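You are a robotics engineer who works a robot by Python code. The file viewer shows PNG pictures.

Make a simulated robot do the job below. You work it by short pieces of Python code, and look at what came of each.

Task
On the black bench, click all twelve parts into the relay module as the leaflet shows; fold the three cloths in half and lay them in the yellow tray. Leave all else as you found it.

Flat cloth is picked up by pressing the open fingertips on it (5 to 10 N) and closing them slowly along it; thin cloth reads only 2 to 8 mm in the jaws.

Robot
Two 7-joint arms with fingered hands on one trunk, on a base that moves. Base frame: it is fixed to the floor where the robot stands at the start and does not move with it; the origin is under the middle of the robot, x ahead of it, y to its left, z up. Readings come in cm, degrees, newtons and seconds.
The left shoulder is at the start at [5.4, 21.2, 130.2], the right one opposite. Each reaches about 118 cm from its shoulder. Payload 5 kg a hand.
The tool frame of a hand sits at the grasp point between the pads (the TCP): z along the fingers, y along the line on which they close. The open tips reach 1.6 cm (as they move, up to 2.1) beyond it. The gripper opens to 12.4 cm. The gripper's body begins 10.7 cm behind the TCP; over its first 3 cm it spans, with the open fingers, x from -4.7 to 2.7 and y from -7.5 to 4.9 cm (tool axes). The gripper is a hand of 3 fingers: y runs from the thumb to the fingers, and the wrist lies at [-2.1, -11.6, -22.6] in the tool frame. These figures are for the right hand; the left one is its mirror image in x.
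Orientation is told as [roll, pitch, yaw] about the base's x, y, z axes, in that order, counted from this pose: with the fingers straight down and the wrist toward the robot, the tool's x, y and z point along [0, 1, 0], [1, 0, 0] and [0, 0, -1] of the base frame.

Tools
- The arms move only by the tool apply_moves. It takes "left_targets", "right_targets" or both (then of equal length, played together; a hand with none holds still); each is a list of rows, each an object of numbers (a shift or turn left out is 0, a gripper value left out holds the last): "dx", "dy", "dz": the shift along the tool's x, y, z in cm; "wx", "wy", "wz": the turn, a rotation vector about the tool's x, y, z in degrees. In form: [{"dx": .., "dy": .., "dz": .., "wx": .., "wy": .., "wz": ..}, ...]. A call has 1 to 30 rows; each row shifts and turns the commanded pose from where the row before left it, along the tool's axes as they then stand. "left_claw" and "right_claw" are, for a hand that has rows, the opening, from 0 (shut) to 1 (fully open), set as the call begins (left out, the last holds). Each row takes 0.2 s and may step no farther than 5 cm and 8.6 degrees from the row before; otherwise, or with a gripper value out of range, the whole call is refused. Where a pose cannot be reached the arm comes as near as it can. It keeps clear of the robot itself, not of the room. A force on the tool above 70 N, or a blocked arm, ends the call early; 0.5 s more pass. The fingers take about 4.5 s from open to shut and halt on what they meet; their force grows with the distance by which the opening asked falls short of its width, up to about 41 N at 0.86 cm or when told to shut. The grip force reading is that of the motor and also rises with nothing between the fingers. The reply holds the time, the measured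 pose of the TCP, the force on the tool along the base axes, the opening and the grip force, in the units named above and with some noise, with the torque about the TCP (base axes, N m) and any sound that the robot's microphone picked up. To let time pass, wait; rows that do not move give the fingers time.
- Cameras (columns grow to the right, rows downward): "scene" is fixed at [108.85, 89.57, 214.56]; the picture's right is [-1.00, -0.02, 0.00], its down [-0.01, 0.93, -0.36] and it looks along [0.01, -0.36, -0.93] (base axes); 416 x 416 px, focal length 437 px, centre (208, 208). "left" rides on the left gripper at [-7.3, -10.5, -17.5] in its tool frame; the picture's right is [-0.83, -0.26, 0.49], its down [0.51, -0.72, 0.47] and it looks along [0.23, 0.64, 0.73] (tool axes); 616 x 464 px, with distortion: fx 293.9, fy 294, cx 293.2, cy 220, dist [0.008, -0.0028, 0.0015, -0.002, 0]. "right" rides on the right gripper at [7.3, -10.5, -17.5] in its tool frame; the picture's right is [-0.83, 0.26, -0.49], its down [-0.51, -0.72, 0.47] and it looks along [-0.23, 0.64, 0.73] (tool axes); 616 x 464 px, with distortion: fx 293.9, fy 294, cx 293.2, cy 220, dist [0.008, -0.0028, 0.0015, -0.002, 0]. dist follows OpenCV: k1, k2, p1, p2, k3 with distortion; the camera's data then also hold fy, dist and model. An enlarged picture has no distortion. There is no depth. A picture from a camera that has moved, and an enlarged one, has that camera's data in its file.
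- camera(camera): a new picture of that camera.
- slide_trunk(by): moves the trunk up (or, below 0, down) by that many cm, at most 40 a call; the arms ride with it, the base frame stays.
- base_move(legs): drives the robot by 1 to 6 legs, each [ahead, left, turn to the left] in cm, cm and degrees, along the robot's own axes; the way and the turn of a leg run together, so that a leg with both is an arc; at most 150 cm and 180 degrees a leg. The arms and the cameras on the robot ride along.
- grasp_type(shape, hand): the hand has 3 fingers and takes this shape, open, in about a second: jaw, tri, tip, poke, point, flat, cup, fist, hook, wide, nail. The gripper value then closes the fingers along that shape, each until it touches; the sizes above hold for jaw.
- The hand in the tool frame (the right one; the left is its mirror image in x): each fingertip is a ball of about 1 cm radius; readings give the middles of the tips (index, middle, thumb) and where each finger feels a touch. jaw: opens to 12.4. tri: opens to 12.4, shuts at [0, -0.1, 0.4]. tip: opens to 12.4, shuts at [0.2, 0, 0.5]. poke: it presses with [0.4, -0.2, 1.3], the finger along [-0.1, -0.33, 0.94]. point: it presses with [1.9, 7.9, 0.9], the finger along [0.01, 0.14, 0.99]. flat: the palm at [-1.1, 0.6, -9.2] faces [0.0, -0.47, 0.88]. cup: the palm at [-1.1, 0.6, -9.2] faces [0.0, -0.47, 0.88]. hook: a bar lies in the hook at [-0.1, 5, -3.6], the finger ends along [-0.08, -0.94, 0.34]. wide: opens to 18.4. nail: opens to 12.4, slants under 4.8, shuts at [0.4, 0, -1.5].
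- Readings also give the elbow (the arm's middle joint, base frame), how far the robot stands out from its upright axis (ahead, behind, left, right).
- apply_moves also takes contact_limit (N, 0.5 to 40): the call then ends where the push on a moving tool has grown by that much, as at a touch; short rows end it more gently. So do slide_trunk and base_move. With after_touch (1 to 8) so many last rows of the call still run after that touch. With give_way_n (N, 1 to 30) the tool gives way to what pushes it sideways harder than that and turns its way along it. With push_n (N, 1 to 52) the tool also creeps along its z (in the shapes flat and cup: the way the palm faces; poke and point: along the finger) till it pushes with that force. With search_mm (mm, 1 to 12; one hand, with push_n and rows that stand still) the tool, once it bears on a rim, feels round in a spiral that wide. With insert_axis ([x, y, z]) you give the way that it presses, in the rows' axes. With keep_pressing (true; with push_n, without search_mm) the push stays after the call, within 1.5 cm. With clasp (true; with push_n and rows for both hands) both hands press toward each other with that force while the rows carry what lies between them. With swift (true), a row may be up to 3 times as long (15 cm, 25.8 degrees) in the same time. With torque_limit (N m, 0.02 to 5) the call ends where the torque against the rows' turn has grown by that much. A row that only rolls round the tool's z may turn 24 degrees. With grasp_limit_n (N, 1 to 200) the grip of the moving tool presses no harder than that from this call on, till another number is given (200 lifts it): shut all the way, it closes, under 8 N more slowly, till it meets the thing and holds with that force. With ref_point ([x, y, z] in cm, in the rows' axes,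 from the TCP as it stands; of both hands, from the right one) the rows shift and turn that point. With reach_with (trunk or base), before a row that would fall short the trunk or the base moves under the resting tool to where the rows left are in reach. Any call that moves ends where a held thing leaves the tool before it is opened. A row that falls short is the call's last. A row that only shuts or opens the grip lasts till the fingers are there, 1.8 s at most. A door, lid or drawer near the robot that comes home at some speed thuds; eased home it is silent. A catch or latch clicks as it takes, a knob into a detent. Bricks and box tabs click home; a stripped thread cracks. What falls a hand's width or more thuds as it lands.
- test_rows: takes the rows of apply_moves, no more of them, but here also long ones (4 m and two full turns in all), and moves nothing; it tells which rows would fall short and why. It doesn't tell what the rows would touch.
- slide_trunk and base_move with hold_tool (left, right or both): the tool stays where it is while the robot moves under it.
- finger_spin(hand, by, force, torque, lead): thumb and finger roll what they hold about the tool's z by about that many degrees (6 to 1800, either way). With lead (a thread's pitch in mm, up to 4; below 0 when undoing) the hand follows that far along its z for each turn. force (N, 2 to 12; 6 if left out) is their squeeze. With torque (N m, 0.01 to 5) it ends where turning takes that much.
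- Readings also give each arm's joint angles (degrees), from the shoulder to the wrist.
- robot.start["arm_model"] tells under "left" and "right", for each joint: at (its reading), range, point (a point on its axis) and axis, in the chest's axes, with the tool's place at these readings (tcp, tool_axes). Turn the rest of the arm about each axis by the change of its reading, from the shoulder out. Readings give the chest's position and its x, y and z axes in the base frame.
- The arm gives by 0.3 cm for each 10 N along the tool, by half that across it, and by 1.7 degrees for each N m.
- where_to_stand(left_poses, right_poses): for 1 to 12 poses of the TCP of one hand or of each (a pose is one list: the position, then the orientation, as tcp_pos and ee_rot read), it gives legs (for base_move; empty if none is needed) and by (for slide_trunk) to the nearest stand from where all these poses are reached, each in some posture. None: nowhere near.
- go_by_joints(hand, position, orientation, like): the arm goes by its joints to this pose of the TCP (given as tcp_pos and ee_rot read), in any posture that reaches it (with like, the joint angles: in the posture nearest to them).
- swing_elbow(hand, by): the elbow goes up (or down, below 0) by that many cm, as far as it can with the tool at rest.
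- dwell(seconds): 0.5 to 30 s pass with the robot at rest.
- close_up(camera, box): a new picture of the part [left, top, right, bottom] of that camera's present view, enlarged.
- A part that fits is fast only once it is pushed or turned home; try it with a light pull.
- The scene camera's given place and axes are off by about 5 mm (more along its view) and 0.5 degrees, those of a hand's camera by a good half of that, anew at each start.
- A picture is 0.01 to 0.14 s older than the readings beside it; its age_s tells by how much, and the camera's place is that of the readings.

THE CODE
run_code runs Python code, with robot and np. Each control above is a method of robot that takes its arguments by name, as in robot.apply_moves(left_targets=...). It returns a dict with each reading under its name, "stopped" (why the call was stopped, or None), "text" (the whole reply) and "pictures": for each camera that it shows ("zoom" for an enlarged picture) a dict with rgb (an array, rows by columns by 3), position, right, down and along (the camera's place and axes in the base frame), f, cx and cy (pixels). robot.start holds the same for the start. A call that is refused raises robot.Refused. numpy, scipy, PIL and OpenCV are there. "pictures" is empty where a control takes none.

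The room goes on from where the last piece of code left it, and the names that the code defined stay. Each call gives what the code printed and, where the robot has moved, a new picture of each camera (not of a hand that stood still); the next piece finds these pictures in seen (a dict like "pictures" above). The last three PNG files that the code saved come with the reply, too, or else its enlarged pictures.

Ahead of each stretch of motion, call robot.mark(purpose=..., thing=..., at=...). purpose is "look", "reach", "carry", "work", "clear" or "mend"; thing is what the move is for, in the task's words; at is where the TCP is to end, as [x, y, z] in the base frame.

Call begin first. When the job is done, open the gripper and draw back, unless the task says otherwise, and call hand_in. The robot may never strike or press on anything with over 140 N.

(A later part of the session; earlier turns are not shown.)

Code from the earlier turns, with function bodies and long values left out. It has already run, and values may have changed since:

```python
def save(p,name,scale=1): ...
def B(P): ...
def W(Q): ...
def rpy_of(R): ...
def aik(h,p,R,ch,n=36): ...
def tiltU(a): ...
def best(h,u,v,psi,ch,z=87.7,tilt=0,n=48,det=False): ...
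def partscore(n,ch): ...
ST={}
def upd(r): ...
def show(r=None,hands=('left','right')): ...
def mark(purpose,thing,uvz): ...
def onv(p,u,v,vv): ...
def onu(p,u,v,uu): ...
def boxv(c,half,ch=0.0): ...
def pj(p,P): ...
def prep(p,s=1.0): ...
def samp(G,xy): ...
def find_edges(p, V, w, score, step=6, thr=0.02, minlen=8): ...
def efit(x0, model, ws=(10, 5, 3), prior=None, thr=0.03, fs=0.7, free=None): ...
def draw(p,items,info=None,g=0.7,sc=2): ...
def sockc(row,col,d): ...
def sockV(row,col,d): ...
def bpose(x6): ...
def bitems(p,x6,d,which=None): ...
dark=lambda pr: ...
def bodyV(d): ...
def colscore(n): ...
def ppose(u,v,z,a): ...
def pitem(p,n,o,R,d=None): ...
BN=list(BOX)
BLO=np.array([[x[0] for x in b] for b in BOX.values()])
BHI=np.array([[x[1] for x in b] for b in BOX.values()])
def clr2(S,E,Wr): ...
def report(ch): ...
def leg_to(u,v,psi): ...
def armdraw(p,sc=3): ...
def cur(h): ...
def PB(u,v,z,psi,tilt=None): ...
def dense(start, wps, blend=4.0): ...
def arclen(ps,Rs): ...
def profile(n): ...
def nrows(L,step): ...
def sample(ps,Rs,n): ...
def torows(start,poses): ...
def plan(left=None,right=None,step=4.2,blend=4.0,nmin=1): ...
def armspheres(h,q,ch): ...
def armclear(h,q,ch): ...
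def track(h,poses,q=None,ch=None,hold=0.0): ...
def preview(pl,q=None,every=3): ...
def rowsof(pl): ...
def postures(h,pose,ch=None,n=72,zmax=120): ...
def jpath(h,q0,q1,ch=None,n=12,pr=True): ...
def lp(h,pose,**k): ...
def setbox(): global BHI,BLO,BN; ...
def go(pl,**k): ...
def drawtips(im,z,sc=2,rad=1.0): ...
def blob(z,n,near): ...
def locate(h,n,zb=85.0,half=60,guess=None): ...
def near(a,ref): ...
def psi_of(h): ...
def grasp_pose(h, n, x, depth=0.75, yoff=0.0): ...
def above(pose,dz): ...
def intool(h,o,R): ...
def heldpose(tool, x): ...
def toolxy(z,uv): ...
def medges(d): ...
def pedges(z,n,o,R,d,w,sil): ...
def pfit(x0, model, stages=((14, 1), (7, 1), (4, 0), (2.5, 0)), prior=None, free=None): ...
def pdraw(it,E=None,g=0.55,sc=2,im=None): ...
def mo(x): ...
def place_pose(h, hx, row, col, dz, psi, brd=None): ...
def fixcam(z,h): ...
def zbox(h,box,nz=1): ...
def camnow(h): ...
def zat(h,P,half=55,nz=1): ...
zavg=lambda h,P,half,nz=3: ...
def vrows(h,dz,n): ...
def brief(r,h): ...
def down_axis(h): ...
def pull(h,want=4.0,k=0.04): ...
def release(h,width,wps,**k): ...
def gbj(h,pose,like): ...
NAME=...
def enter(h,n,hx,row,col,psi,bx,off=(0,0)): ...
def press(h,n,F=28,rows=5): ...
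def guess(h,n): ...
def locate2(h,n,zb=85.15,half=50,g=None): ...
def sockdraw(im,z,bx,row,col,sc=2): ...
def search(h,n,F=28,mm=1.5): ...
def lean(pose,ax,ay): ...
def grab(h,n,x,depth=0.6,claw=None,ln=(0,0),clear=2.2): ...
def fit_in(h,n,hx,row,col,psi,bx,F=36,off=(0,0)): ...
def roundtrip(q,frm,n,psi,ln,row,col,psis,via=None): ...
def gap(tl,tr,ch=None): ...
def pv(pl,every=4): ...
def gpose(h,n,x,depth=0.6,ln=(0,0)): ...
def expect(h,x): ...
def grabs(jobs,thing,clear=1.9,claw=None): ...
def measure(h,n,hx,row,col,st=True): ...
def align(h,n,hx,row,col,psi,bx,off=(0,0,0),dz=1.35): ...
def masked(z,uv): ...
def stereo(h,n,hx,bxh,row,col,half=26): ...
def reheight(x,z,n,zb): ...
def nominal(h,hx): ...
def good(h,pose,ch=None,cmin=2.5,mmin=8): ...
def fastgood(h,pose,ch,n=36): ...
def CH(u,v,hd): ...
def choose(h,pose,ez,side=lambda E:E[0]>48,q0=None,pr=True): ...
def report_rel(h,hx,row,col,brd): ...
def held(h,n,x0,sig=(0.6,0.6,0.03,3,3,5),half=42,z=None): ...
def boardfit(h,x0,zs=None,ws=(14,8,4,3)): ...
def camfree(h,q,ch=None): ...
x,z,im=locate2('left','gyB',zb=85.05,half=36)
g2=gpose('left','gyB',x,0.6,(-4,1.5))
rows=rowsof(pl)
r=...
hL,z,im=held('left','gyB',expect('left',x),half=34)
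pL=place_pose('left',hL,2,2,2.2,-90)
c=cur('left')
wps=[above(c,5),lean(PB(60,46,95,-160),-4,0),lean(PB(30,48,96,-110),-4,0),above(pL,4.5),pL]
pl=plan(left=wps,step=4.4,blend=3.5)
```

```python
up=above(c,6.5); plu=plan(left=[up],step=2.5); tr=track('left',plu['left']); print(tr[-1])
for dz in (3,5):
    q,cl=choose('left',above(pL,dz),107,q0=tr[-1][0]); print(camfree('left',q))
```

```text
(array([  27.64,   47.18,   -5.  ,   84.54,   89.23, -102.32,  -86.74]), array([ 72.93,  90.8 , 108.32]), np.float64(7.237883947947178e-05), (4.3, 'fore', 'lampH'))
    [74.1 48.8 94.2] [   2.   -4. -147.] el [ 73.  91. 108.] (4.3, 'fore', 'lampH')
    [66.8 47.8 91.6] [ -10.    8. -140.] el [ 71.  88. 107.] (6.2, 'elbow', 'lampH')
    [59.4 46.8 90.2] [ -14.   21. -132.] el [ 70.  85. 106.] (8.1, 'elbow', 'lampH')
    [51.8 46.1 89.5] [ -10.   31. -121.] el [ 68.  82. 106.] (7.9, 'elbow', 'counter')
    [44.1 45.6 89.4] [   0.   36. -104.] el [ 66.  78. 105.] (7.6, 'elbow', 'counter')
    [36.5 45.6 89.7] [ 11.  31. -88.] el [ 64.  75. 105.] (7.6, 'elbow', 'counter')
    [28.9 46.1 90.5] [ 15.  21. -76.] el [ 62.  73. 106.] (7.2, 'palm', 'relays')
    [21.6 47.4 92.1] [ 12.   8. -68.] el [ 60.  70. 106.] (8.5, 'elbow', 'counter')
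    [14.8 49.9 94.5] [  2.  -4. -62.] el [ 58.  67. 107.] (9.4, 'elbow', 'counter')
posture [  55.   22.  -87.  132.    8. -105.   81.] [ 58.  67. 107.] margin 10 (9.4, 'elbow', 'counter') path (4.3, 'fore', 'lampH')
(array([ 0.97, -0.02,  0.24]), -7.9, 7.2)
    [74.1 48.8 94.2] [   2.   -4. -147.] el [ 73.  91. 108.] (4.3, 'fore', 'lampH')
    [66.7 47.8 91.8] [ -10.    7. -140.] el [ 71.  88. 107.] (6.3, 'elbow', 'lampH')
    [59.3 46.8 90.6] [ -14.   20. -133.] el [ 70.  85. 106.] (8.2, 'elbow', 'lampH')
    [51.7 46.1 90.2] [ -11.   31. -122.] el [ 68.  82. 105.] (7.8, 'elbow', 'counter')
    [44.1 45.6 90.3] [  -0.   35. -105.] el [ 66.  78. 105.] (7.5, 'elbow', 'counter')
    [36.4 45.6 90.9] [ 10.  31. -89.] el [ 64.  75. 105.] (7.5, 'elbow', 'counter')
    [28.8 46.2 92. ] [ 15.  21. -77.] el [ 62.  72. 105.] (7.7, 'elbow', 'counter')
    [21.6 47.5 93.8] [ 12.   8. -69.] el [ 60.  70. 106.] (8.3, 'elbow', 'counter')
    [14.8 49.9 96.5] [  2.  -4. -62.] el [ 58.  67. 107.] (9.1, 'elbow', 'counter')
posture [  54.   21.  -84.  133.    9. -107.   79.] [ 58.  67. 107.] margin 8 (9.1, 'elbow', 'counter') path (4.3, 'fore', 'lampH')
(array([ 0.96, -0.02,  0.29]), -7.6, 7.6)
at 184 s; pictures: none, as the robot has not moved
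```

```python
wps=[above(c,5),lean(PB(64,47,96,-160),-4,0)]
pl=plan(left=wps,step=3.6,blend=3.5); tr=track('left',pl['left']); pv(pl)
q,cl=choose('left',above(pL,4),107,q0=tr[-1][0])
```

```text
left 7 rows; worst (4.8, 'fore', 'lampH')
    [74.1 48.8 88.7] [ 26  45  -6  81  87 -99 -91] el [ 72  91 107] err 0.0 (6.2, 'elbow', 'lampH')
    [66.8 47.5 95.1] [ 24  44  -4  95  87 -97 -72] el [ 71  92 106] err 0.0 (4.8, 'fore', 'lampH')
    [64. 47. 96.] [ 24  43  -5  98  86 -96 -66] el [ 70  92 105] err 0.0 (4.9, 'fore', 'lampH')
every row is in reach
    [64. 47. 96.] [   0.   -4. -137.] el [ 70.  92. 105.] (4.9, 'fore', 'lampH')
    [57.  46.4 93.9] [  -8.    6. -130.] el [ 69.  88. 104.] (6.9, 'elbow', 'counter')
    [50.1 46.  92.6] [ -10.   16. -123.] el [ 68.  85. 104.] (6.4, 'elbow', 'counter')
    [43.5 45.9 92.1] [  -7.   24. -113.] el [ 66.  82. 104.] (6.2, 'elbow', 'counter')
    [37. 46. 92.] [  -1.   27. -100.] el [ 65.  78. 104.] (6.3, 'elbow', 'counter')
    [30.9 46.3 92.2] [  7.  24. -87.] el [ 63.  75. 104.] (6.8, 'elbow', 'counter')
    [25.1 47.  92.8] [ 10.  17. -77.] el [ 61.  72. 105.] (7.6, 'elbow', 'counter')
    [19.7 48.1 93.9] [  9.   6. -68.] el [ 60.  69. 106.] (8.6, 'elbow', 'counter')
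    [14.8 49.9 95.5] [  2.  -4. -62.] el [ 58.  67. 108.] (9.9, 'elbow', 'counter')
posture [  56.   22.  -87.  132.   10. -106.   81.] [ 58.  67. 108.] margin 9 (9.9, 'elbow', 'counter') path (4.9, 'fore', 'lampH')
at 184 s; pictures: scene
```

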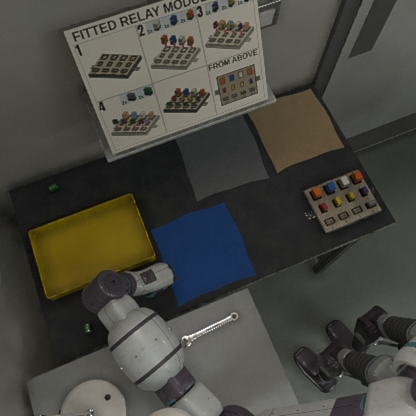

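```python
wps=[above(c,3.5),lean(PB(64,46.5,94.5,-160),-4,0)]
pl=plan(left=wps,step=3.6,blend=3.0)
mark('carry',NAME['gyB'],B(pL[0]))
r=go(pl)
q,cl=choose('left',above(pL,4),107,pr=False)
if cl[0]>3.5 and not r['stopped']:
    r=gbj('left',above(pL,4),q)
    pl=plan(left=[pL],step=2.0); r=go(pl)
    hL,bx,off=measure('left','gyB',hL,2,2,st=True)
```

```text
t 185.5 stopped None
  >> left joints allow a turn about the tool's z of: [130.0, -220.0]
  left tcpB [63.96 46.47 94.5 ] rpy [0.0, -3.8, -136.7] psi -159.9 F [-0.2, 0.2, -0.2] w 0.78 g 41.1 
     q [24.0, 42.9, -5.6, 97.0, 84.7, -94.6, -67.6] elbowB [ 70.15  91.27 105.01]
  robotB [14.83 91.09] -75.1 chest [ 14.44  92.45 138.  ] pitch 7.2 [62.0, 26.0, 63.0, 73.0] [-56.1, 0.3]
   left (5.9, 'fore', 'lampH') tips [[-0.23, 1.51, 0.43], [1.17, -0.34, -7.15], [0.26, -1.19, 0.3]]
posture [  56.   22.  -87.  132.   10. -106.   81.] [ 58.  67. 108.] margin 9 (9.9, 'elbow', 'counter') path (5.9, 'fore', 'lampH')
t 190.1 stopped None
  left tcpB [14.89 49.84 95.52] rpy [1.9, -3.6, -62.0] psi -85.2 F [0.1, 0.3, 0.0] w 0.78 g 40.7 
     q [59.3, 21.7, -89.2, 132.5, 12.2, -105.3, 84.6] elbowB [ 58.67  64.96 109.41]
  robotB [14.83 91.09] -75.1 chest [ 14.49  92.36 137.92] pitch 7.4 [46.0, 26.0, 43.0, 73.0] [-56.1, 0.3]
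   (11.9, 'elbow', 'counter')
t 191.4 stopped None
  >> left joints allow a turn about the tool's z of: [280.0, -20.0]
  left tcpB [14.82 49.82 91.49] rpy [1.8, -4.0, -62.0] psi -85.2 F [0.0, 0.4, 0.1] w 0.78 g 40.3 
     q [57.4, 22.6, -92.3, 129.6, 8.1, -101.3, 85.7] elbowB [ 59.04  66.34 108.19]
  robotB [14.83 91.09] -75.1 chest [ 14.48  92.35 137.91] pitch 7.5 [44.0, 26.0, 43.0, 73.0] [-56.1, 0.3]
   left (10.6, 'elbow', 'counter') tips [[-0.23, 1.51, 0.43], [1.17, -0.34, -7.15], [-0.13, -1.25, 0.33]]
left board [12.19 45.04 86.75  0.44 -0.07  0.44] 308 268 0.27 9
left gyB in hand [-0.28 -0.01  2.43  3.4  -2.66  3.29] 82 67 0.19 sd [0.01 0.01 0.03 0.22 0.09 0.14]
underside rel. socket [0.08 0.   2.28] lean (top toward u,v) deg [0.78 1.02] yaw 1.1
right board [12.55 44.53 87.39  0.18 -0.74 -0.28] 252 223 0.16 12
stereo rel [0.06 0.05 2.29] [0.56 0.33 0.17] [82, 103] 128
stereo - mono [-0.02  0.05  0.01]
at 191 s; pictures: scene, left, a.png, b.png, c.png
```

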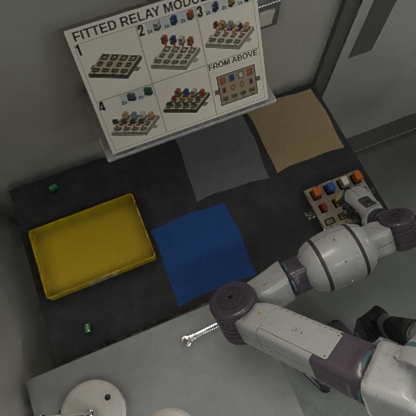

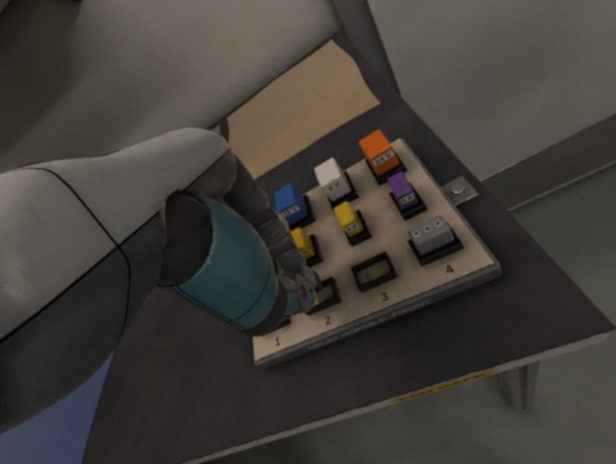

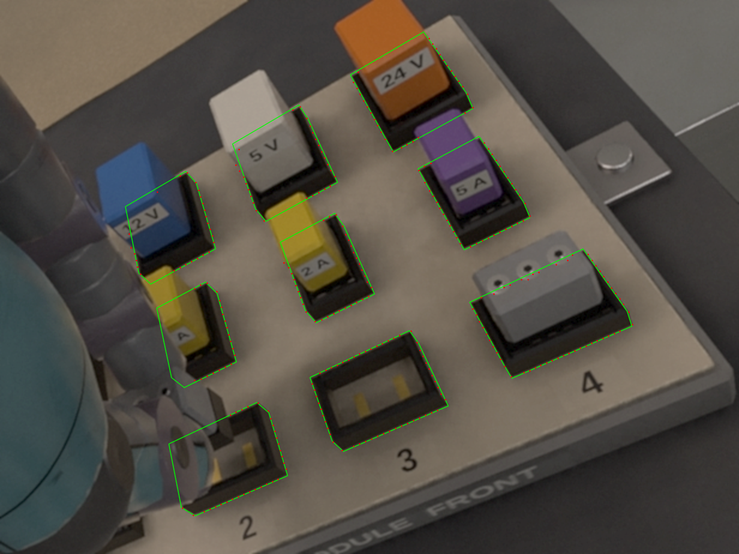

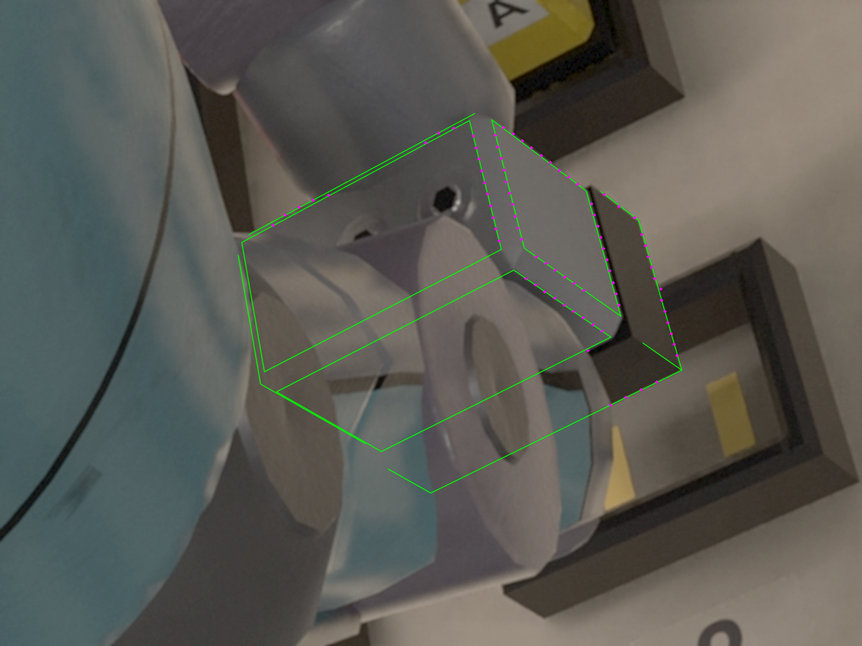

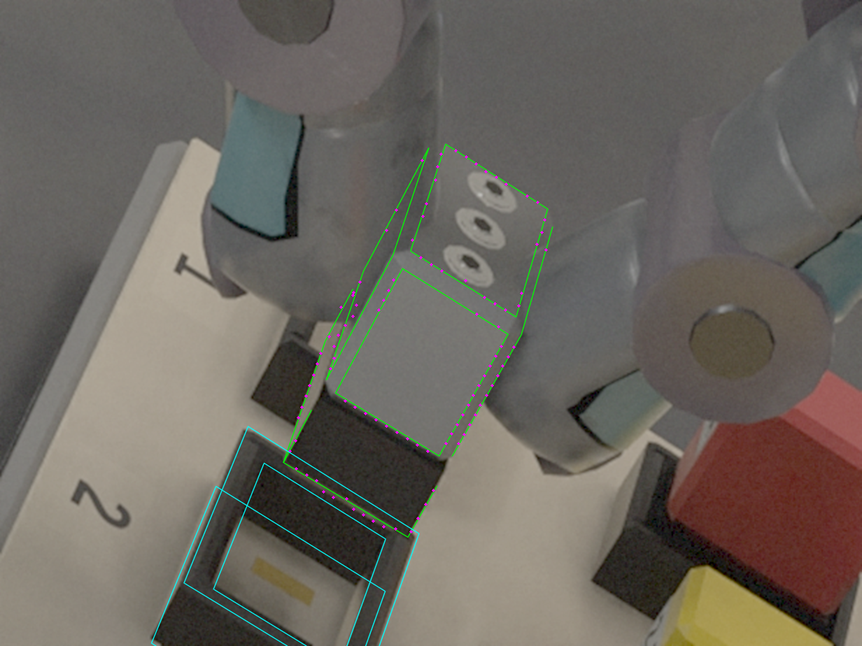

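```python
ok=fit_in('left','gyB',hL,2,2,-90,bx,F=34,off=off[:2]*0.7)
```

```text
t 193.9 stopped: stopped in row 10 (left hand): the force on the tool changed by as much as was asked; the commanded pose now lies on the row's line, as far along as the tool got | ["stopped in row 10 (left hand): the force on the tool changed by as much as was asked; the commanded pose now lies on the row's line, as far along as the tool got"]
   tcp [14.63 49.75 89.95] [2.7, -3.3, -63.0] F [0.3, 0.5, 2.8] None T [-0.03, 0.01, -0.01] w 0.78 g 40.7 touch [[-0.37, 0.85, 0.48], None, [-0.13, -0.47, 0.35]]
underside rel. socket [-0.08 -0.04  0.73] lean (top toward u,v) deg [-0.06  0.26] yaw 0.2
t 195.2 stopped: None | ['heard: snap']
   tcp [14.56 49.81 89.17] [2.4, -3.8, -62.9] F [0.7, 3.3, 28.7] [-0.17, 2.09, 18.85] T [-0.14, 0.03, 0.06] w 0.83 g 41.0 touch [[-0.27, 0.88, 0.42], None, [-0.08, -0.4, 0.36]]
underside rel. socket [-0.16 -0.01 -0.05] lean (top toward u,v) deg [0.21 0.78] yaw 0.2
t 196.5 stopped: None | []
   tcp [14.62 49.78 89.31] [2.7, -3.3, -62.8] F [-2.9, -0.4, -3.2] [-2.61, -0.28, -3.03] T [-0.12, 0.02, 0.02] w 0.78 g 40.7 touch [[-0.3, 0.85, 0.4], None, [-0.08, -0.54, 0.24]]
   rose 0.14 for 1.44 asked
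holds
at 197 s; pictures: scene, left
```

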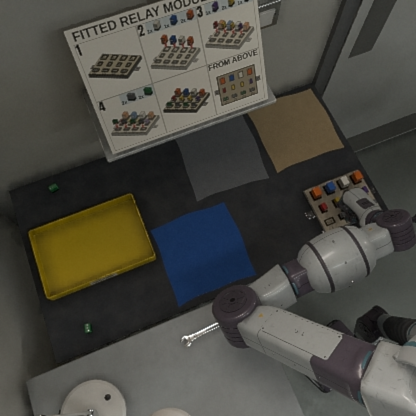

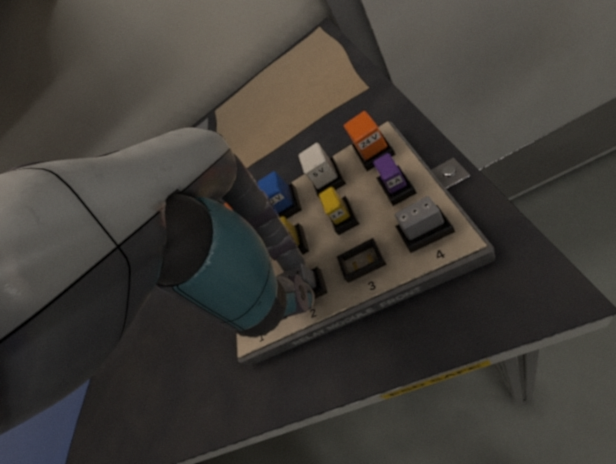

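```python
up=above(cur('left'),6); qu=track('left',plan(left=[up],step=2)['left'])[-1][0]; print(np.round(qu))
g=guess('left','gnB')
for psi in (-6,174):
    hv=lean(PB(g[0],g[1],91.5,psi),-4,0)
    print(psi)
    for p in postures('left',hv,n=72,zmax=126):
        if p[3][0]>2: print('  ',np.round(p[0]).astype(int),np.round(p[1]).astype(int),'m %.0f'%p[2],p[3],camfree('left',p[0])[1:],jpath('left',qu,p[0],pr=False))
```

```text
[  59.   21.  -89.  132.   12. -105.   83.]
-6
   [ 18  35  14  93  -1 -87  53] [ 65  93 100] m 28 (2.8, 'elbow', 'counter') (-6.8, 8.3) (2.7, 'elbow', 'counter')
   [ 17  39  11  93   2 -87  57] [ 67  95 102] m 28 (4.2, 'elbow', 'counter') (-7.3, 7.9) (3.6, 'elbow', 'counter')
   [ 16  42   8  93   5 -87  61] [ 69  96 103] m 28 (5.5, 'fore', 'lampH') (-7.7, 7.5) (4.4, 'elbow', 'counter')
   [ 15  46   5  93   8 -87  65] [ 71  97 105] m 28 (4.6, 'fore', 'lampH') (-8.1, 7.1) (4.6, 'fore', 'lampH')
   [ 15  49   1  93  11 -86  68] [ 72  98 107] m 29 (3.7, 'fore', 'lampH') (-8.5, 6.6) (3.7, 'fore', 'lampH')
   [ 15  53  -2  93  14 -85  72] [ 74  98 109] m 30 (2.6, 'fore', 'lampH') (-8.8, 6.1) (2.6, 'fore', 'lampH')
   [ 84 -10 104  93 -55 -37 -30] [ 43  50 126] m 13 (10.1, 'palm', 'lampB') (-0.6, 10.7) (5.6, 'palm', 'shelf')
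   [ 80 -11 100  93 -54 -40 -27] [ 42  51 123] m 12 (10.1, 'palm', 'lampB') (-0.4, 10.7) (5.3, 'palm', 'shelf')
   [ 77 -11  96  93 -54 -43 -23] [ 41  52 121] m 12 (10.1, 'palm', 'lampB') (-0.3, 10.8) (5.1, 'palm', 'shelf')
   [ 73 -11  91  93 -53 -46 -20] [ 41  53 118] m 12 (10.1, 'palm', 'lampB') (-0.3, 10.8) (4.7, 'palm', 'shelf')
   [ 70 -11  87  93 -52 -49 -17] [ 41  54 116] m 12 (10.1, 'palm', 'lampB') (-0.2, 10.8) (4.0, 'palm', 'shelf')
   [ 66 -11  83  93 -50 -52 -14] [ 41  55 113] m 12 (10.1, 'palm', 'lampB') (-0.3, 10.8) (3.4, 'palm', 'shelf')
   [ 63 -10  79  93 -49 -55 -11] [ 41  56 111] m 13 (10.1, 'palm', 'lampB') (-0.3, 10.8) (2.9, 'palm', 'shelf')
   [ 59 -10  74  93 -47 -58  -8] [ 41  58 109] m 13 (10.1, 'palm', 'lampB') (-0.4, 10.7) (2.5, 'palm', 'shelf')
   [ 56  -8  70  93 -45 -61  -5] [ 41  60 107] m 15 (10.1, 'palm', 'lampB') (-0.5, 10.7) (1.8, 'palm', 'shelf')
   [ 53  -7  66  93 -44 -63  -2] [ 42  62 105] m 16 (9.4, 'fore', 'counter') (-0.7, 10.7) (1.2, 'palm', 'shelf')
   [ 49  -6  62  93 -42 -66   1] [ 43  63 103] m 17 (7.7, 'fore', 'counter') (-0.9, 10.7) (0.8, 'palm', 'shelf')
   [ 46  -4  59  93 -40 -68   4] [ 43  65 101] m 19 (6.2, 'fore', 'counter') (-1.2, 10.7) (0.5, 'palm', 'shelf')
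   [ 43  -2  55  93 -37 -71   8] [ 44  68 100] m 21 (4.6, 'elbow', 'counter') (-1.5, 10.7) (0.3, 'palm', 'shelf')
   [ 41   0  51  93 -35 -73  11] [45 70 99] m 23 (3.1, 'elbow', 'counter') (-1.8, 10.6) (0.2, 'palm', 'shelf')
174
at 197 s; pictures: none, as the robot has not moved
```

```python
for dz in (91.5,94):
  hv=lean(PB(g[0],g[1],dz,-6),-4,0)
  q,cl=choose('left',hv,103.5,q0=qu)
hv=lean(PB(g[0],g[1],92,-6),-4,0)
q,cl=choose('left',hv,116,side=lambda E:E[0]<48,q0=qu)
print(dict(zip(BN,zip(np.round(BLO),np.round(BHI)))))
```

```text
[14.6 49.8 95.3] [  3.  -3. -63.] el [ 58.  65. 109.] (11.3, 'elbow', 'counter')
    [19.1 43.  96.1] [ -1.  -4. -53.] el [ 60.  68. 107.] (9.1, 'elbow', 'counter')
    [26.4 37.4 96.2] [ -4.  -3. -43.] el [ 61.  72. 105.] (7.3, 'elbow', 'counter')
    [36.1 33.5 95.6] [ -5.  -3. -32.] el [ 62.  76. 104.] (6.0, 'elbow', 'counter')
    [47.7 31.9 94.4] [ -5.  -2. -22.] el [ 64.  80. 103.] (5.0, 'elbow', 'counter')
    [60.3 33.  93. ] [ -4.  -2. -12.] el [ 65.  84. 102.] (4.5, 'elbow', 'counter')
    [73.4 36.9 91.8] [-3. -2. -2.] el [ 67.  88. 102.] (4.5, 'elbow', 'counter')
    [86.1 43.4 91.2] [-2. -3.  8.] el [ 68.  92. 103.] (4.9, 'elbow', 'counter')
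    [97.8 52.3 91.5] [-0. -4. 17.] el [ 69.  96. 103.] (5.5, 'fore', 'lampH')
posture [ 16.  42.   8.  93.   5. -87.  61.] [ 69.  96. 103.] margin 28 (5.5, 'fore', 'lampH') path (4.5, 'elbow', 'counter')
    [14.6 49.8 95.3] [  3.  -3. -63.] el [ 58.  65. 109.] (11.3, 'elbow', 'counter')
    [19.3 43.1 96.3] [ -1.  -4. -53.] el [ 60.  68. 107.] (9.2, 'elbow', 'counter')
    [26.7 37.5 96.6] [ -3.  -3. -43.] el [ 61.  72. 105.] (7.5, 'elbow', 'counter')
    [36.5 33.6 96.2] [ -4.  -3. -32.] el [ 63.  76. 104.] (6.2, 'elbow', 'counter')
    [48.1 32.1 95.4] [ -5.  -2. -22.] el [ 64.  79. 103.] (5.3, 'elbow', 'counter')
    [60.7 33.2 94.3] [ -4.  -2. -12.] el [ 66.  83. 102.] (4.9, 'elbow', 'counter')
    [73.7 37.1 93.5] [-3. -2. -2.] el [ 67.  87. 102.] (4.9, 'elbow', 'counter')
    [86.2 43.6 93.3] [-1. -3.  8.] el [ 68.  92. 103.] (5.4, 'elbow', 'counter')
    [97.8 52.3 94. ] [-0. -4. 17.] el [ 69.  96. 104.] (4.0, 'fore', 'lampH')
posture [ 17.  43.   9.  95.   5. -90.  60.] [ 69.  96. 104.] margin 25 (4.0, 'fore', 'lampH') path (4.0, 'fore', 'lampH')
    [14.6 49.8 95.3] [  3.  -3. -63.] el [ 58.  65. 109.] (11.3, 'elbow', 'counter')
    [ 15.4  33.  114. ] [ -7. -23. -57.] el [ 56.  62. 110.] (12.8, 'elbow', 'counter')
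    [ 25.2  22.7 134. ] [-18. -40. -43.] el [ 54.  60. 112.] (6.0, 'palm', 'shelf')
    [ 42.7  19.6 149.6] [-32. -49. -20.] el [ 52.  58. 113.] (4.2, 'palm', 'shelf')
    [ 64.   22.8 156.1] [-42. -49.   4.] el [ 50.  57. 115.] (7.6, 'palm', 'shelf')
    [ 84.3  30.  151.4] [-41. -43.  19.] el [ 48.  56. 115.] (13.4, 'palm', 'shelf')
    [ 98.6  38.5 136.6] [-29. -33.  24.] el [ 46.  55. 116.] (17.6, 'cam', 'shelf')
    [103.5  46.3 115.2] [-14. -20.  23.] el [ 44.  54. 116.] (12.9, 'palm', 'wall2')
    [97.8 52.3 92. ] [-0. -4. 17.] el [ 41.  54. 116.] (10.5, 'palm', 'lampB')
posture [ 70. -11.  87.  94. -52. -50. -17.] [ 41.  54. 116.] margin 12 (10.5, 'palm', 'lampB') path (4.2, 'palm', 'shelf')
{'bench': (array([0., 0., 0.]), array([110.,  57.,  85.])), 'counter': (array([52., 58.,  0.]), array([117., 200.,  89.])), 'shelf': (array([ 30.,  -3., 118.]), array([ 76.,  21., 160.])), 'wall': (array([-100.,  -50.,    0.]), array([200.,  -2., 250.])), 'wall2': (array([117., -50.,   0.]), array([200., 200., 250.])), 'lampH': (array([ 76.,  78., 120.]), array([ 89.,  90., 140.])), 'lampB': (array([93., 64., 89.]), array([111.,  84.,  94.])), 'tray': (array([73., 18., 85.]), array([106.,  40.,  89.])), 'br1': (array([ 32.,  -2., 113.]), array([ 33.,   9., 119.])), 'br2': (array([ 72.,  -2., 113.]), array([ 74.,   9., 119.])), 'lampA0': (array([100.,  71.,  91.]), array([104.,  76.,  97.])), 'lampA1': (array([101.,  71.,  97.]), array([105.,  76., 103.])), 'lampA2': (array([102.,  70., 103.]), array([106.,  75., 109.])), 'lampA3': (array([104.,  70., 108.]), array([108.,  75., 114.])), 'lampA4': (array([105.,  69., 114.]), array([109.,  74., 120.])), 'board': (array([ 2., 36., 85.]), array([23., 53., 88.])), 'lampU0': (array([104.,  69., 114.]), array([110.,  75., 120.])), 'lampU1':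 (array([ 99.,  71., 117.]), array([105.,  77., 123.])), 'lampU2': (array([ 95.,  73., 119.]), array([101.,  79., 125.])), 'lampU3': (array([ 90.,  75., 122.]), array([ 96.,  81., 128.])), 'lampU4': (array([ 86.,  77., 125.]), array([ 92.,  83., 131.])), 'lampU5': (array([ 81.,  79., 128.]), array([ 87.,  85., 134.])), 'relays': (array([ 4., 38., 85.]), array([22., 42., 90.]))}
at 197 s; pictures: none, as the robot has not moved
```

```python
up=above(cur('left'),5.5)
mark('clear',NAME['gyB'],B(up[0]))
r=release('left',2.1,[up],step=2.5)
hv=lean(PB(g[0],g[1],92.2,-6),-4,0)
q,cl=choose('left',hv,103.3,pr=False)
if cl[0]>3.5:
    mark('reach',NAME['gnB'],B(hv[0]))
    r=gbj('left',hv,q)
    x,z,im=locate2('left','gnB',zb=85.1,half=40); save(im,'a.png',0.8)
```

```text
t 199.6 stopped None
  >> left joints allow a turn about the tool's z of: [280.0, -10.0]
  left tcpB [14.66 49.77 94.92] rpy [2.6, -3.2, -62.9] psi -86.1 F [0.1, 0.4, -0.1] w 2.18 g 0.1 
     q [58.2, 21.5, -88.7, 131.7, 11.7, -105.0, 82.8] elbowB [ 58.37  65.29 108.73]
  robotB [14.83 91.09] -75.1 chest [ 14.49  92.38 137.95] pitch 7.4 [45.0, 26.0, 43.0, 73.0] [-56.1, 0.3]
   (11.2, 'elbow', 'counter')
posture [ 16.  42.   8.  94.   5. -88.  61.] [ 69.  96. 104.] margin 27 (5.1, 'fore', 'lampH') path (4.6, 'elbow', 'counter')
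t 203.7 stopped None
  left tcpB [97.81 52.27 92.17] rpy [-0.1, -4.0, 17.0] psi -6.2 F [-0.1, 0.2, -0.2] w 2.16 g 0.1 
     q [16.3, 40.9, 9.2, 94.1, 4.0, -87.7, 59.1] elbowB [ 68.48  95.47 102.89]
  robotB [14.83 91.09] -75.1 chest [ 14.49  92.34 137.93] pitch 7.5 [63.0, 26.0, 75.0, 73.0] [-56.1, 0.3]
   (5.3, 'elbow', 'counter')
gnB left at [97.68 51.92 80.65 85.26] 96 85 0.26 sd [0.02 0.01 0.17 0.03] guess [97.8  52.27 80.68]
at 204 s; pictures: scene, left, a.png
```

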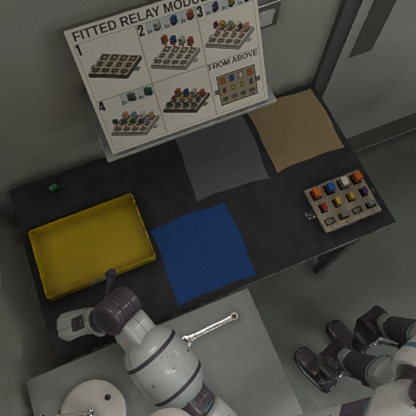

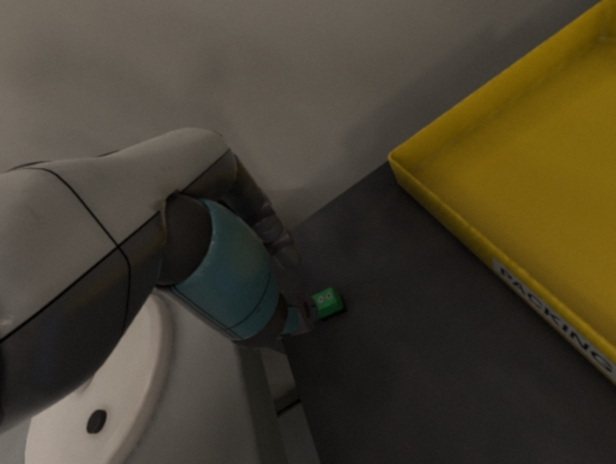

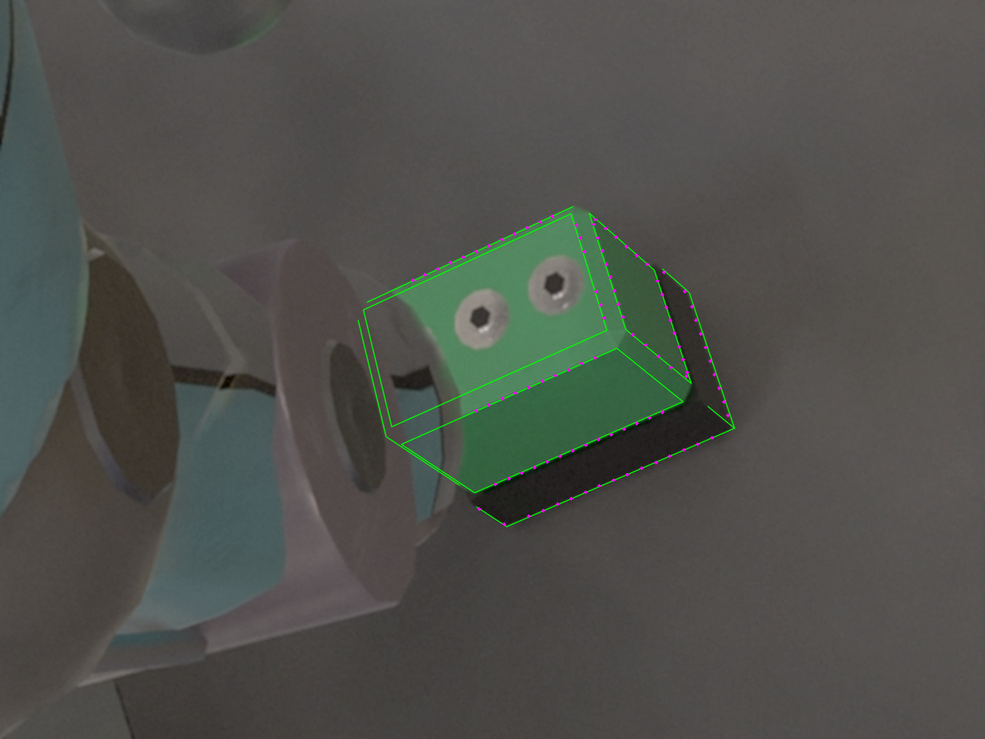

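```python
x=reheight(x,z,'gnB',85.2); print(x)
g_=gpose('left','gnB',x,0.55,(-4,0)); print(min(t[3] for t in track('left',plan(left=[g_],step=1.2)['left'])))
H=grabs({'left':('gnB',x,0.55,(-4,0))},NAME['gnB'],claw=2.7/12.4); hL=H['left']
```

```text
[97.71 51.94 80.65 85.2 ]
(4.2, 'elbow', 'counter')
clearance left (4.2, 'elbow', 'counter')
t 206.8 stopped: None | []
   tcp [97.68 52.07 87.62] [-0.1, -4.1, 17.5] F [-0.1, 0.3, 0.1] [-0.04, 0.41, 0.18] T [-0.05, 0.0, -0.02] w 0.74 g 40.9 touch [[-0.23, 0.73, 0.54], None, [0.1, -0.52, 0.34]]
expected [-0.12 -0.13  2.42] [ 4.1  -0.03  5.  ]
left gnB in hand [ 0.05 -0.08  2.43  6.53  0.19 13.88] 60 55 0.25 sd [0.01 0.02 0.03 0.32 0.1  0.28]
at 207 s; pictures: scene, left, left.png
```

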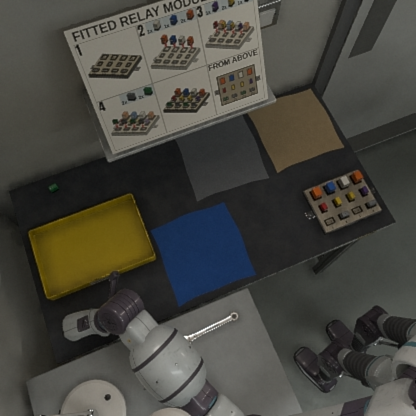

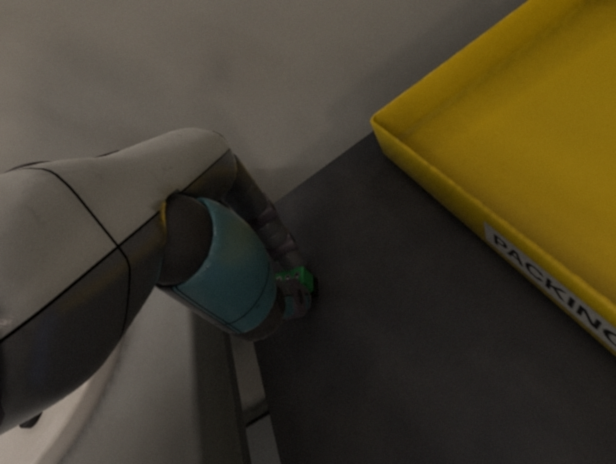

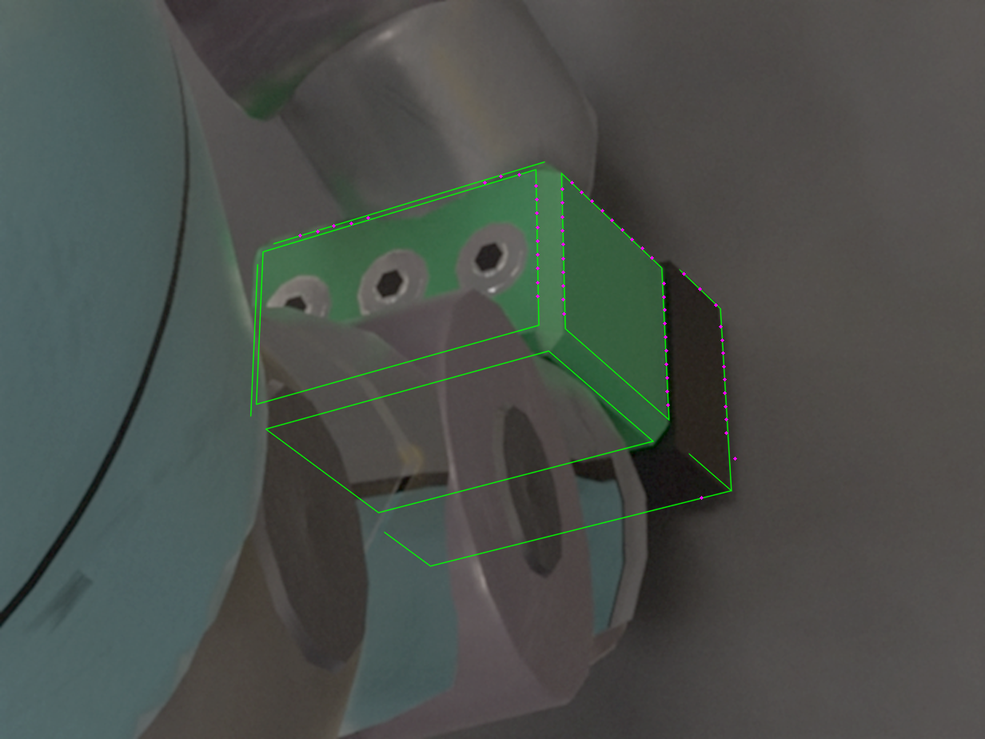

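```python
pL=place_pose('left',hL,2,3,2.2,-90); print(np.round(B(pL[0]),2),np.round(rpy_of(pL[1]),1))
c=cur('left'); up=(c[0]+W([-3,-3,0])-W([0,0,0])+[0,0,6],c[1])
pl=plan(left=[above(c,3),up],step=2.8,blend=2); tr=track('left',pl['left']); pv(pl)
q,cl=choose('left',above(pL,3),107,q0=tr[-1][0]); print(camfree('left',q))
```

```text
[ 9.69 49.77 91.4 ] [ -0.8  -6.  -52.4]
left 4 rows; worst (4.3, 'elbow', 'counter')
    [97.7 52.1 88.9] [ 16  39   8  92   2 -85  60] el [ 67  95 102] err 0.0 (4.3, 'elbow', 'counter')
    [94.7 49.1 93.6] [ 20  39   6  95   1 -92  60] el [ 68  93 102] err 0.0 (4.8, 'elbow', 'counter')
every row is in reach
    [94.7 49.1 93.6] [-0. -4. 17.] el [ 68.  93. 102.] (4.8, 'elbow', 'counter')
    [82.5 40.9 92.6] [-2. -2. 10.] el [ 66.  89. 101.] (3.9, 'elbow', 'counter')
    [69.5 35.  92.7] [-3. -1.  1.] el [ 64.  85. 101.] (3.4, 'elbow', 'counter')
    [56.2 31.7 93.3] [-5. -1. -8.] el [ 62.  81. 101.] (3.3, 'elbow', 'counter')
    [43.4 31.1 94.3] [ -6.  -1. -16.] el [ 60.  77. 101.] (3.7, 'elbow', 'counter')
    [31.7 33.1 95.2] [ -6.  -2. -25.] el [ 58.  73. 102.] (4.5, 'elbow', 'counter')
    [21.9 37.3 95.6] [ -5.  -3. -34.] el [ 56.  70. 103.] (5.7, 'elbow', 'counter')
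    [14.4 43.1 95.4] [ -4.  -5. -44.] el [ 54.  66. 105.] (7.2, 'elbow', 'counter')
    [ 9.7 49.8 94.4] [ -1.  -6. -52.] el [ 52.  63. 107.] (9.1, 'elbow', 'counter')
posture [  57.   13.  -91.  127.    6. -113.   94.] [ 52.  63. 107.] margin 2 (9.1, 'elbow', 'counter') path (3.3, 'elbow', 'counter')
(array([0.95, 0.23, 0.21]), -7.6, 7.6)
at 207 s; pictures: scene
```

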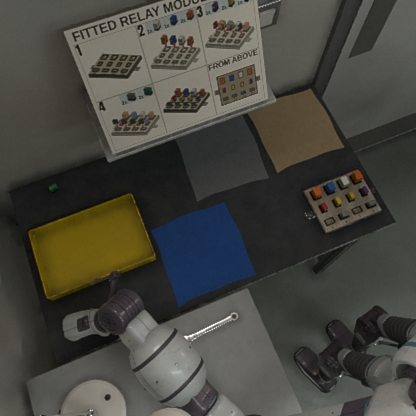

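```python
up=(c[0]+W([-3,-3,0])-W([0,0,0])+[0,0,7.5],c[1])
pl=plan(left=[above(c,3),up],step=2.8,blend=2); tr=track('left',pl['left']); pv(pl)
q,cl=choose('left',above(pL,2.5),114,q0=tr[-1][0]); print(camfree('left',q))
for p in postures('left',pL,n=72,zmax=126):
    if p[3][0]>2: print('  ',np.round(p[0]).astype(int),np.round(p[1]).astype(int),'m %.0f'%p[2],p[3],camfree('left',p[0])[1:])
```

```text
left 6 rows; worst (4.2, 'elbow', 'counter')
    [97.7 52.1 88.4] [ 16  39   8  91   2 -84  61] el [ 67  95 102] err 0.0 (4.2, 'elbow', 'counter')
    [95.  49.4 94.6] [ 20  39   6  96   2 -93  60] el [ 68  93 103] err 0.0 (5.1, 'elbow', 'counter')
    [94.7 49.1 95.1] [ 21  39   6  96   2 -93  60] el [ 68  92 103] err 0.0 (5.2, 'elbow', 'counter')
every row is in reach
    [94.7 49.1 95.1] [-0. -4. 17.] el [ 68.  92. 103.] (5.2, 'elbow', 'counter')
    [81.4 39.2 94.8] [-4. -2.  9.] el [ 66.  87. 102.] (4.5, 'elbow', 'counter')
    [67.  32.2 95.6] [-7. -1.  0.] el [ 65.  82. 102.] (4.5, 'elbow', 'counter')
    [52.4 28.6 97. ] [-10.  -0.  -9.] el [ 63.  77. 103.] (5.2, 'elbow', 'counter')
    [38.6 28.3 98.3] [-11.  -1. -18.] el [ 61.  73. 104.] (6.5, 'elbow', 'counter')
    [26.6 31.2 98.9] [-11.  -2. -27.] el [ 59.  68. 106.] (8.4, 'elbow', 'counter')
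    [17.4 36.4 98.4] [-10.  -3. -36.] el [ 57.  64. 108.] (10.8, 'elbow', 'counter')
    [11.6 43.  96.6] [ -6.  -5. -45.] el [ 54.  61. 111.] (13.6, 'palm', 'relays')
    [ 9.7 49.8 93.9] [ -1.  -6. -52.] el [ 52.  57. 115.] (13.3, 'palm', 'board')
posture [  69.   12. -102.  127.   17. -110.  108.] [ 52.  57. 115.] margin 5 (13.3, 'palm', 'board') path (4.5, 'elbow', 'counter')
(array([0.92, 0.38, 0.04]), -8.1, 7.1)
   [-14 -19 -41 125 -45 -76  19] [ 15 104  95] m 4 (10.8, 'palm', 'board') (-2.9, 10.4)
   [-11 -16 -43 125 -44 -79  22] [ 17 103  94] m 7 (10.8, 'palm', 'board') (-3.2, 10.3)
   [ -7 -13 -45 125 -42 -82  25] [ 20 102  93] m 10 (10.8, 'palm', 'board') (-3.5, 10.2)
   [ -4 -10 -47 125 -41 -85  29] [ 23 100  92] m 13 (10.8, 'palm', 'board') (-3.8, 10.1)
   [ -1  -7 -49 125 -39 -88  32] [26 98 91] m 16 (10.8, 'palm', 'board') (-4.1, 9.9)
   [  2  -4 -51 125 -37 -91  36] [29 96 90] m 19 (10.8, 'palm', 'board') (-4.4, 9.8)
   [  5  -2 -53 125 -35 -94  40] [31 94 90] m 19 (10.8, 'palm', 'board') (-4.8, 9.6)
   [  9   1 -56 125 -32 -96  44] [34 92 90] m 19 (9.3, 'elbow', 'counter') (-5.1, 9.5)
   [ 13   3 -59 125 -30 -99  48] [36 90 90] m 16 (6.9, 'elbow', 'counter') (-5.4, 9.3)
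   [  16    5  -61  125  -27 -101   52] [39 88 91] m 14 (4.6, 'elbow', 'counter') (-5.7, 9.1)
   [  20    7  -64  125  -24 -103   56] [41 85 91] m 12 (2.6, 'elbow', 'counter') (-6.0, 8.9)
   [  45   14  -85  125   -4 -110   84] [ 51  70 100] m 5 (2.9, 'elbow', 'counter') (-7.6, 7.6)
   [  50   14  -89  125   -1 -110   88] [ 52  67 103] m 5 (5.0, 'elbow', 'counter') (-7.8, 7.4)
   [  54   14  -92  125    3 -110   93] [ 52  65 105] m 5 (7.4, 'elbow', 'counter') (-8.0, 7.2)
   [  58   14  -96  125    7 -109   98] [ 53  63 108] m 6 (9.9, 'elbow', 'counter') (-8.1, 7.1)
   [  63   13 -100  125   10 -109  103] [ 53  61 110] m 6 (10.8, 'palm', 'board') (-8.2, 6.9)
   [  67   12 -103  125   14 -108  108] [ 53  59 113] m 7 (10.8, 'palm', 'board') (-8.3, 6.8)
   [  71   11 -107  125   17 -107  112] [ 52  57 116] m 8 (10.8, 'palm', 'board') (-8.4, 6.7)
   [  75   10 -110  125   20 -105  117] [ 52  55 119] m 10 (10.8, 'palm', 'board') (-8.4, 6.7)
   [  79    8 -113  125   23 -103  121] [ 51  53 122] m 12 (10.8, 'palm', 'board') (-8.4, 6.7)
   [  83    7 -116  125   26 -101  125] [ 50  52 124] m 14 (10.8, 'palm', 'board') (-8.4, 6.7)
at 207 s; pictures: scene
```

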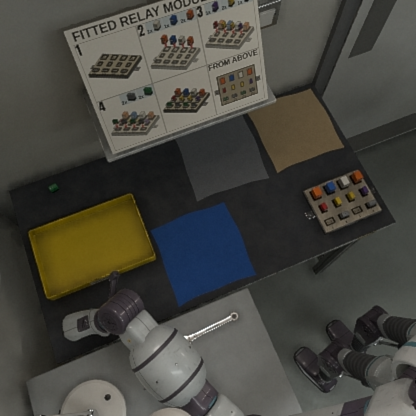

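```python
mark('carry',NAME['gnB'],B(pL[0]))
r=go(pl)
q,cl=choose('left',above(pL,2.5),114,pr=False)
if cl[0]>3.5 and not r['stopped']:
    r=gbj('left',above(pL,2.5),q)
    pl=plan(left=[pL],step=1.5); r=go(pl)
    hL,bx,off=measure('left','gnB',hL,2,3,st=True)
```

```text
t 208.5 stopped None
  >> left joints allow a turn about the tool's z of: [230.0, -160.0]
  left tcpB [94.66 49.09 95.13] rpy [0.0, -4.1, 17.5] psi -5.7 F [0.1, 0.5, -0.1] w 0.7 g 40.8 
     q [20.9, 39.5, 5.9, 96.2, 1.8, -93.4, 59.9] elbowB [ 68.21  92.3  102.81]
  robotB [14.83 91.09] -75.1 chest [ 14.49  92.38 137.96] pitch 7.4 [66.0, 26.0, 71.0, 73.0] [-56.1, 0.3]
   left (5.3, 'fore', 'lampH') tips [[-0.34, 1.44, 0.48], [1.21, -0.21, -7.13], [0.19, -1.24, 0.22]]
posture [  69.   12. -102.  127.   17. -109.  108.] [ 52.  57. 115.] margin 6 (13.3, 'palm', 'board') path (4.6, 'elbow', 'counter')
t 213.1 stopped None
  left tcpB [ 9.68 49.78 93.92] rpy [-0.9, -5.9, -52.3] psi -75.5 F [0.0, 0.1, -0.3] w 0.7 g 40.6 
     q [73.3, 11.0, -105.2, 127.0, 20.1, -108.0, 112.8] elbowB [ 52.17  55.89 117.4 ]
  robotB [14.83 91.09] -75.1 chest [ 14.48  92.42 137.97] pitch 7.3 [53.0, 26.0, 36.0, 73.0] [-56.1, 0.3]
   (13.4, 'palm', 'board')
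t 213.9 stopped None
  >> left joints allow a turn about the tool's z of: [360.0, -50.0]
  left tcpB [ 9.65 49.77 91.32] rpy [-0.8, -5.8, -52.3] psi -75.5 F [0.0, 0.2, -0.2] w 0.7 g 41.4 
     q [71.6, 11.2, -106.9, 125.1, 17.7, -106.3, 112.9] elbowB [ 52.21  56.52 116.09]
  robotB [14.83 91.09] -75.1 chest [ 14.48  92.42 137.96] pitch 7.4 [53.0, 26.0, 36.0, 73.0] [-56.1, 0.3]
   left (10.8, 'palm', 'board') tips [[-0.25, 1.39, 0.51], [1.18, -0.23, -7.25], [-0.05, -1.35, 0.33]]
left board [12.21 44.75 86.42 -0.65  0.27  0.25] 219 154 0.48 6
left gnB in hand [-0.11 -0.08  2.44  3.91 -0.33  3.85] 80 69 0.31 sd [0.01 0.02 0.03 0.24 0.09 0.15]
underside rel. socket [-0.25  0.21  2.51] lean (top toward u,v) deg [0.23 1.42] yaw 10.3
right board [12.55 44.52 87.37  0.08 -0.71 -0.31] 220 195 0.18 12
stereo rel [-0.17  0.16  2.28] [-0.2   0.37 -0.13] [54, 96] 125
stereo - mono [ 0.08 -0.04 -0.23]
at 214 s; pictures: scene, left, a.png, b.png, c.png
```

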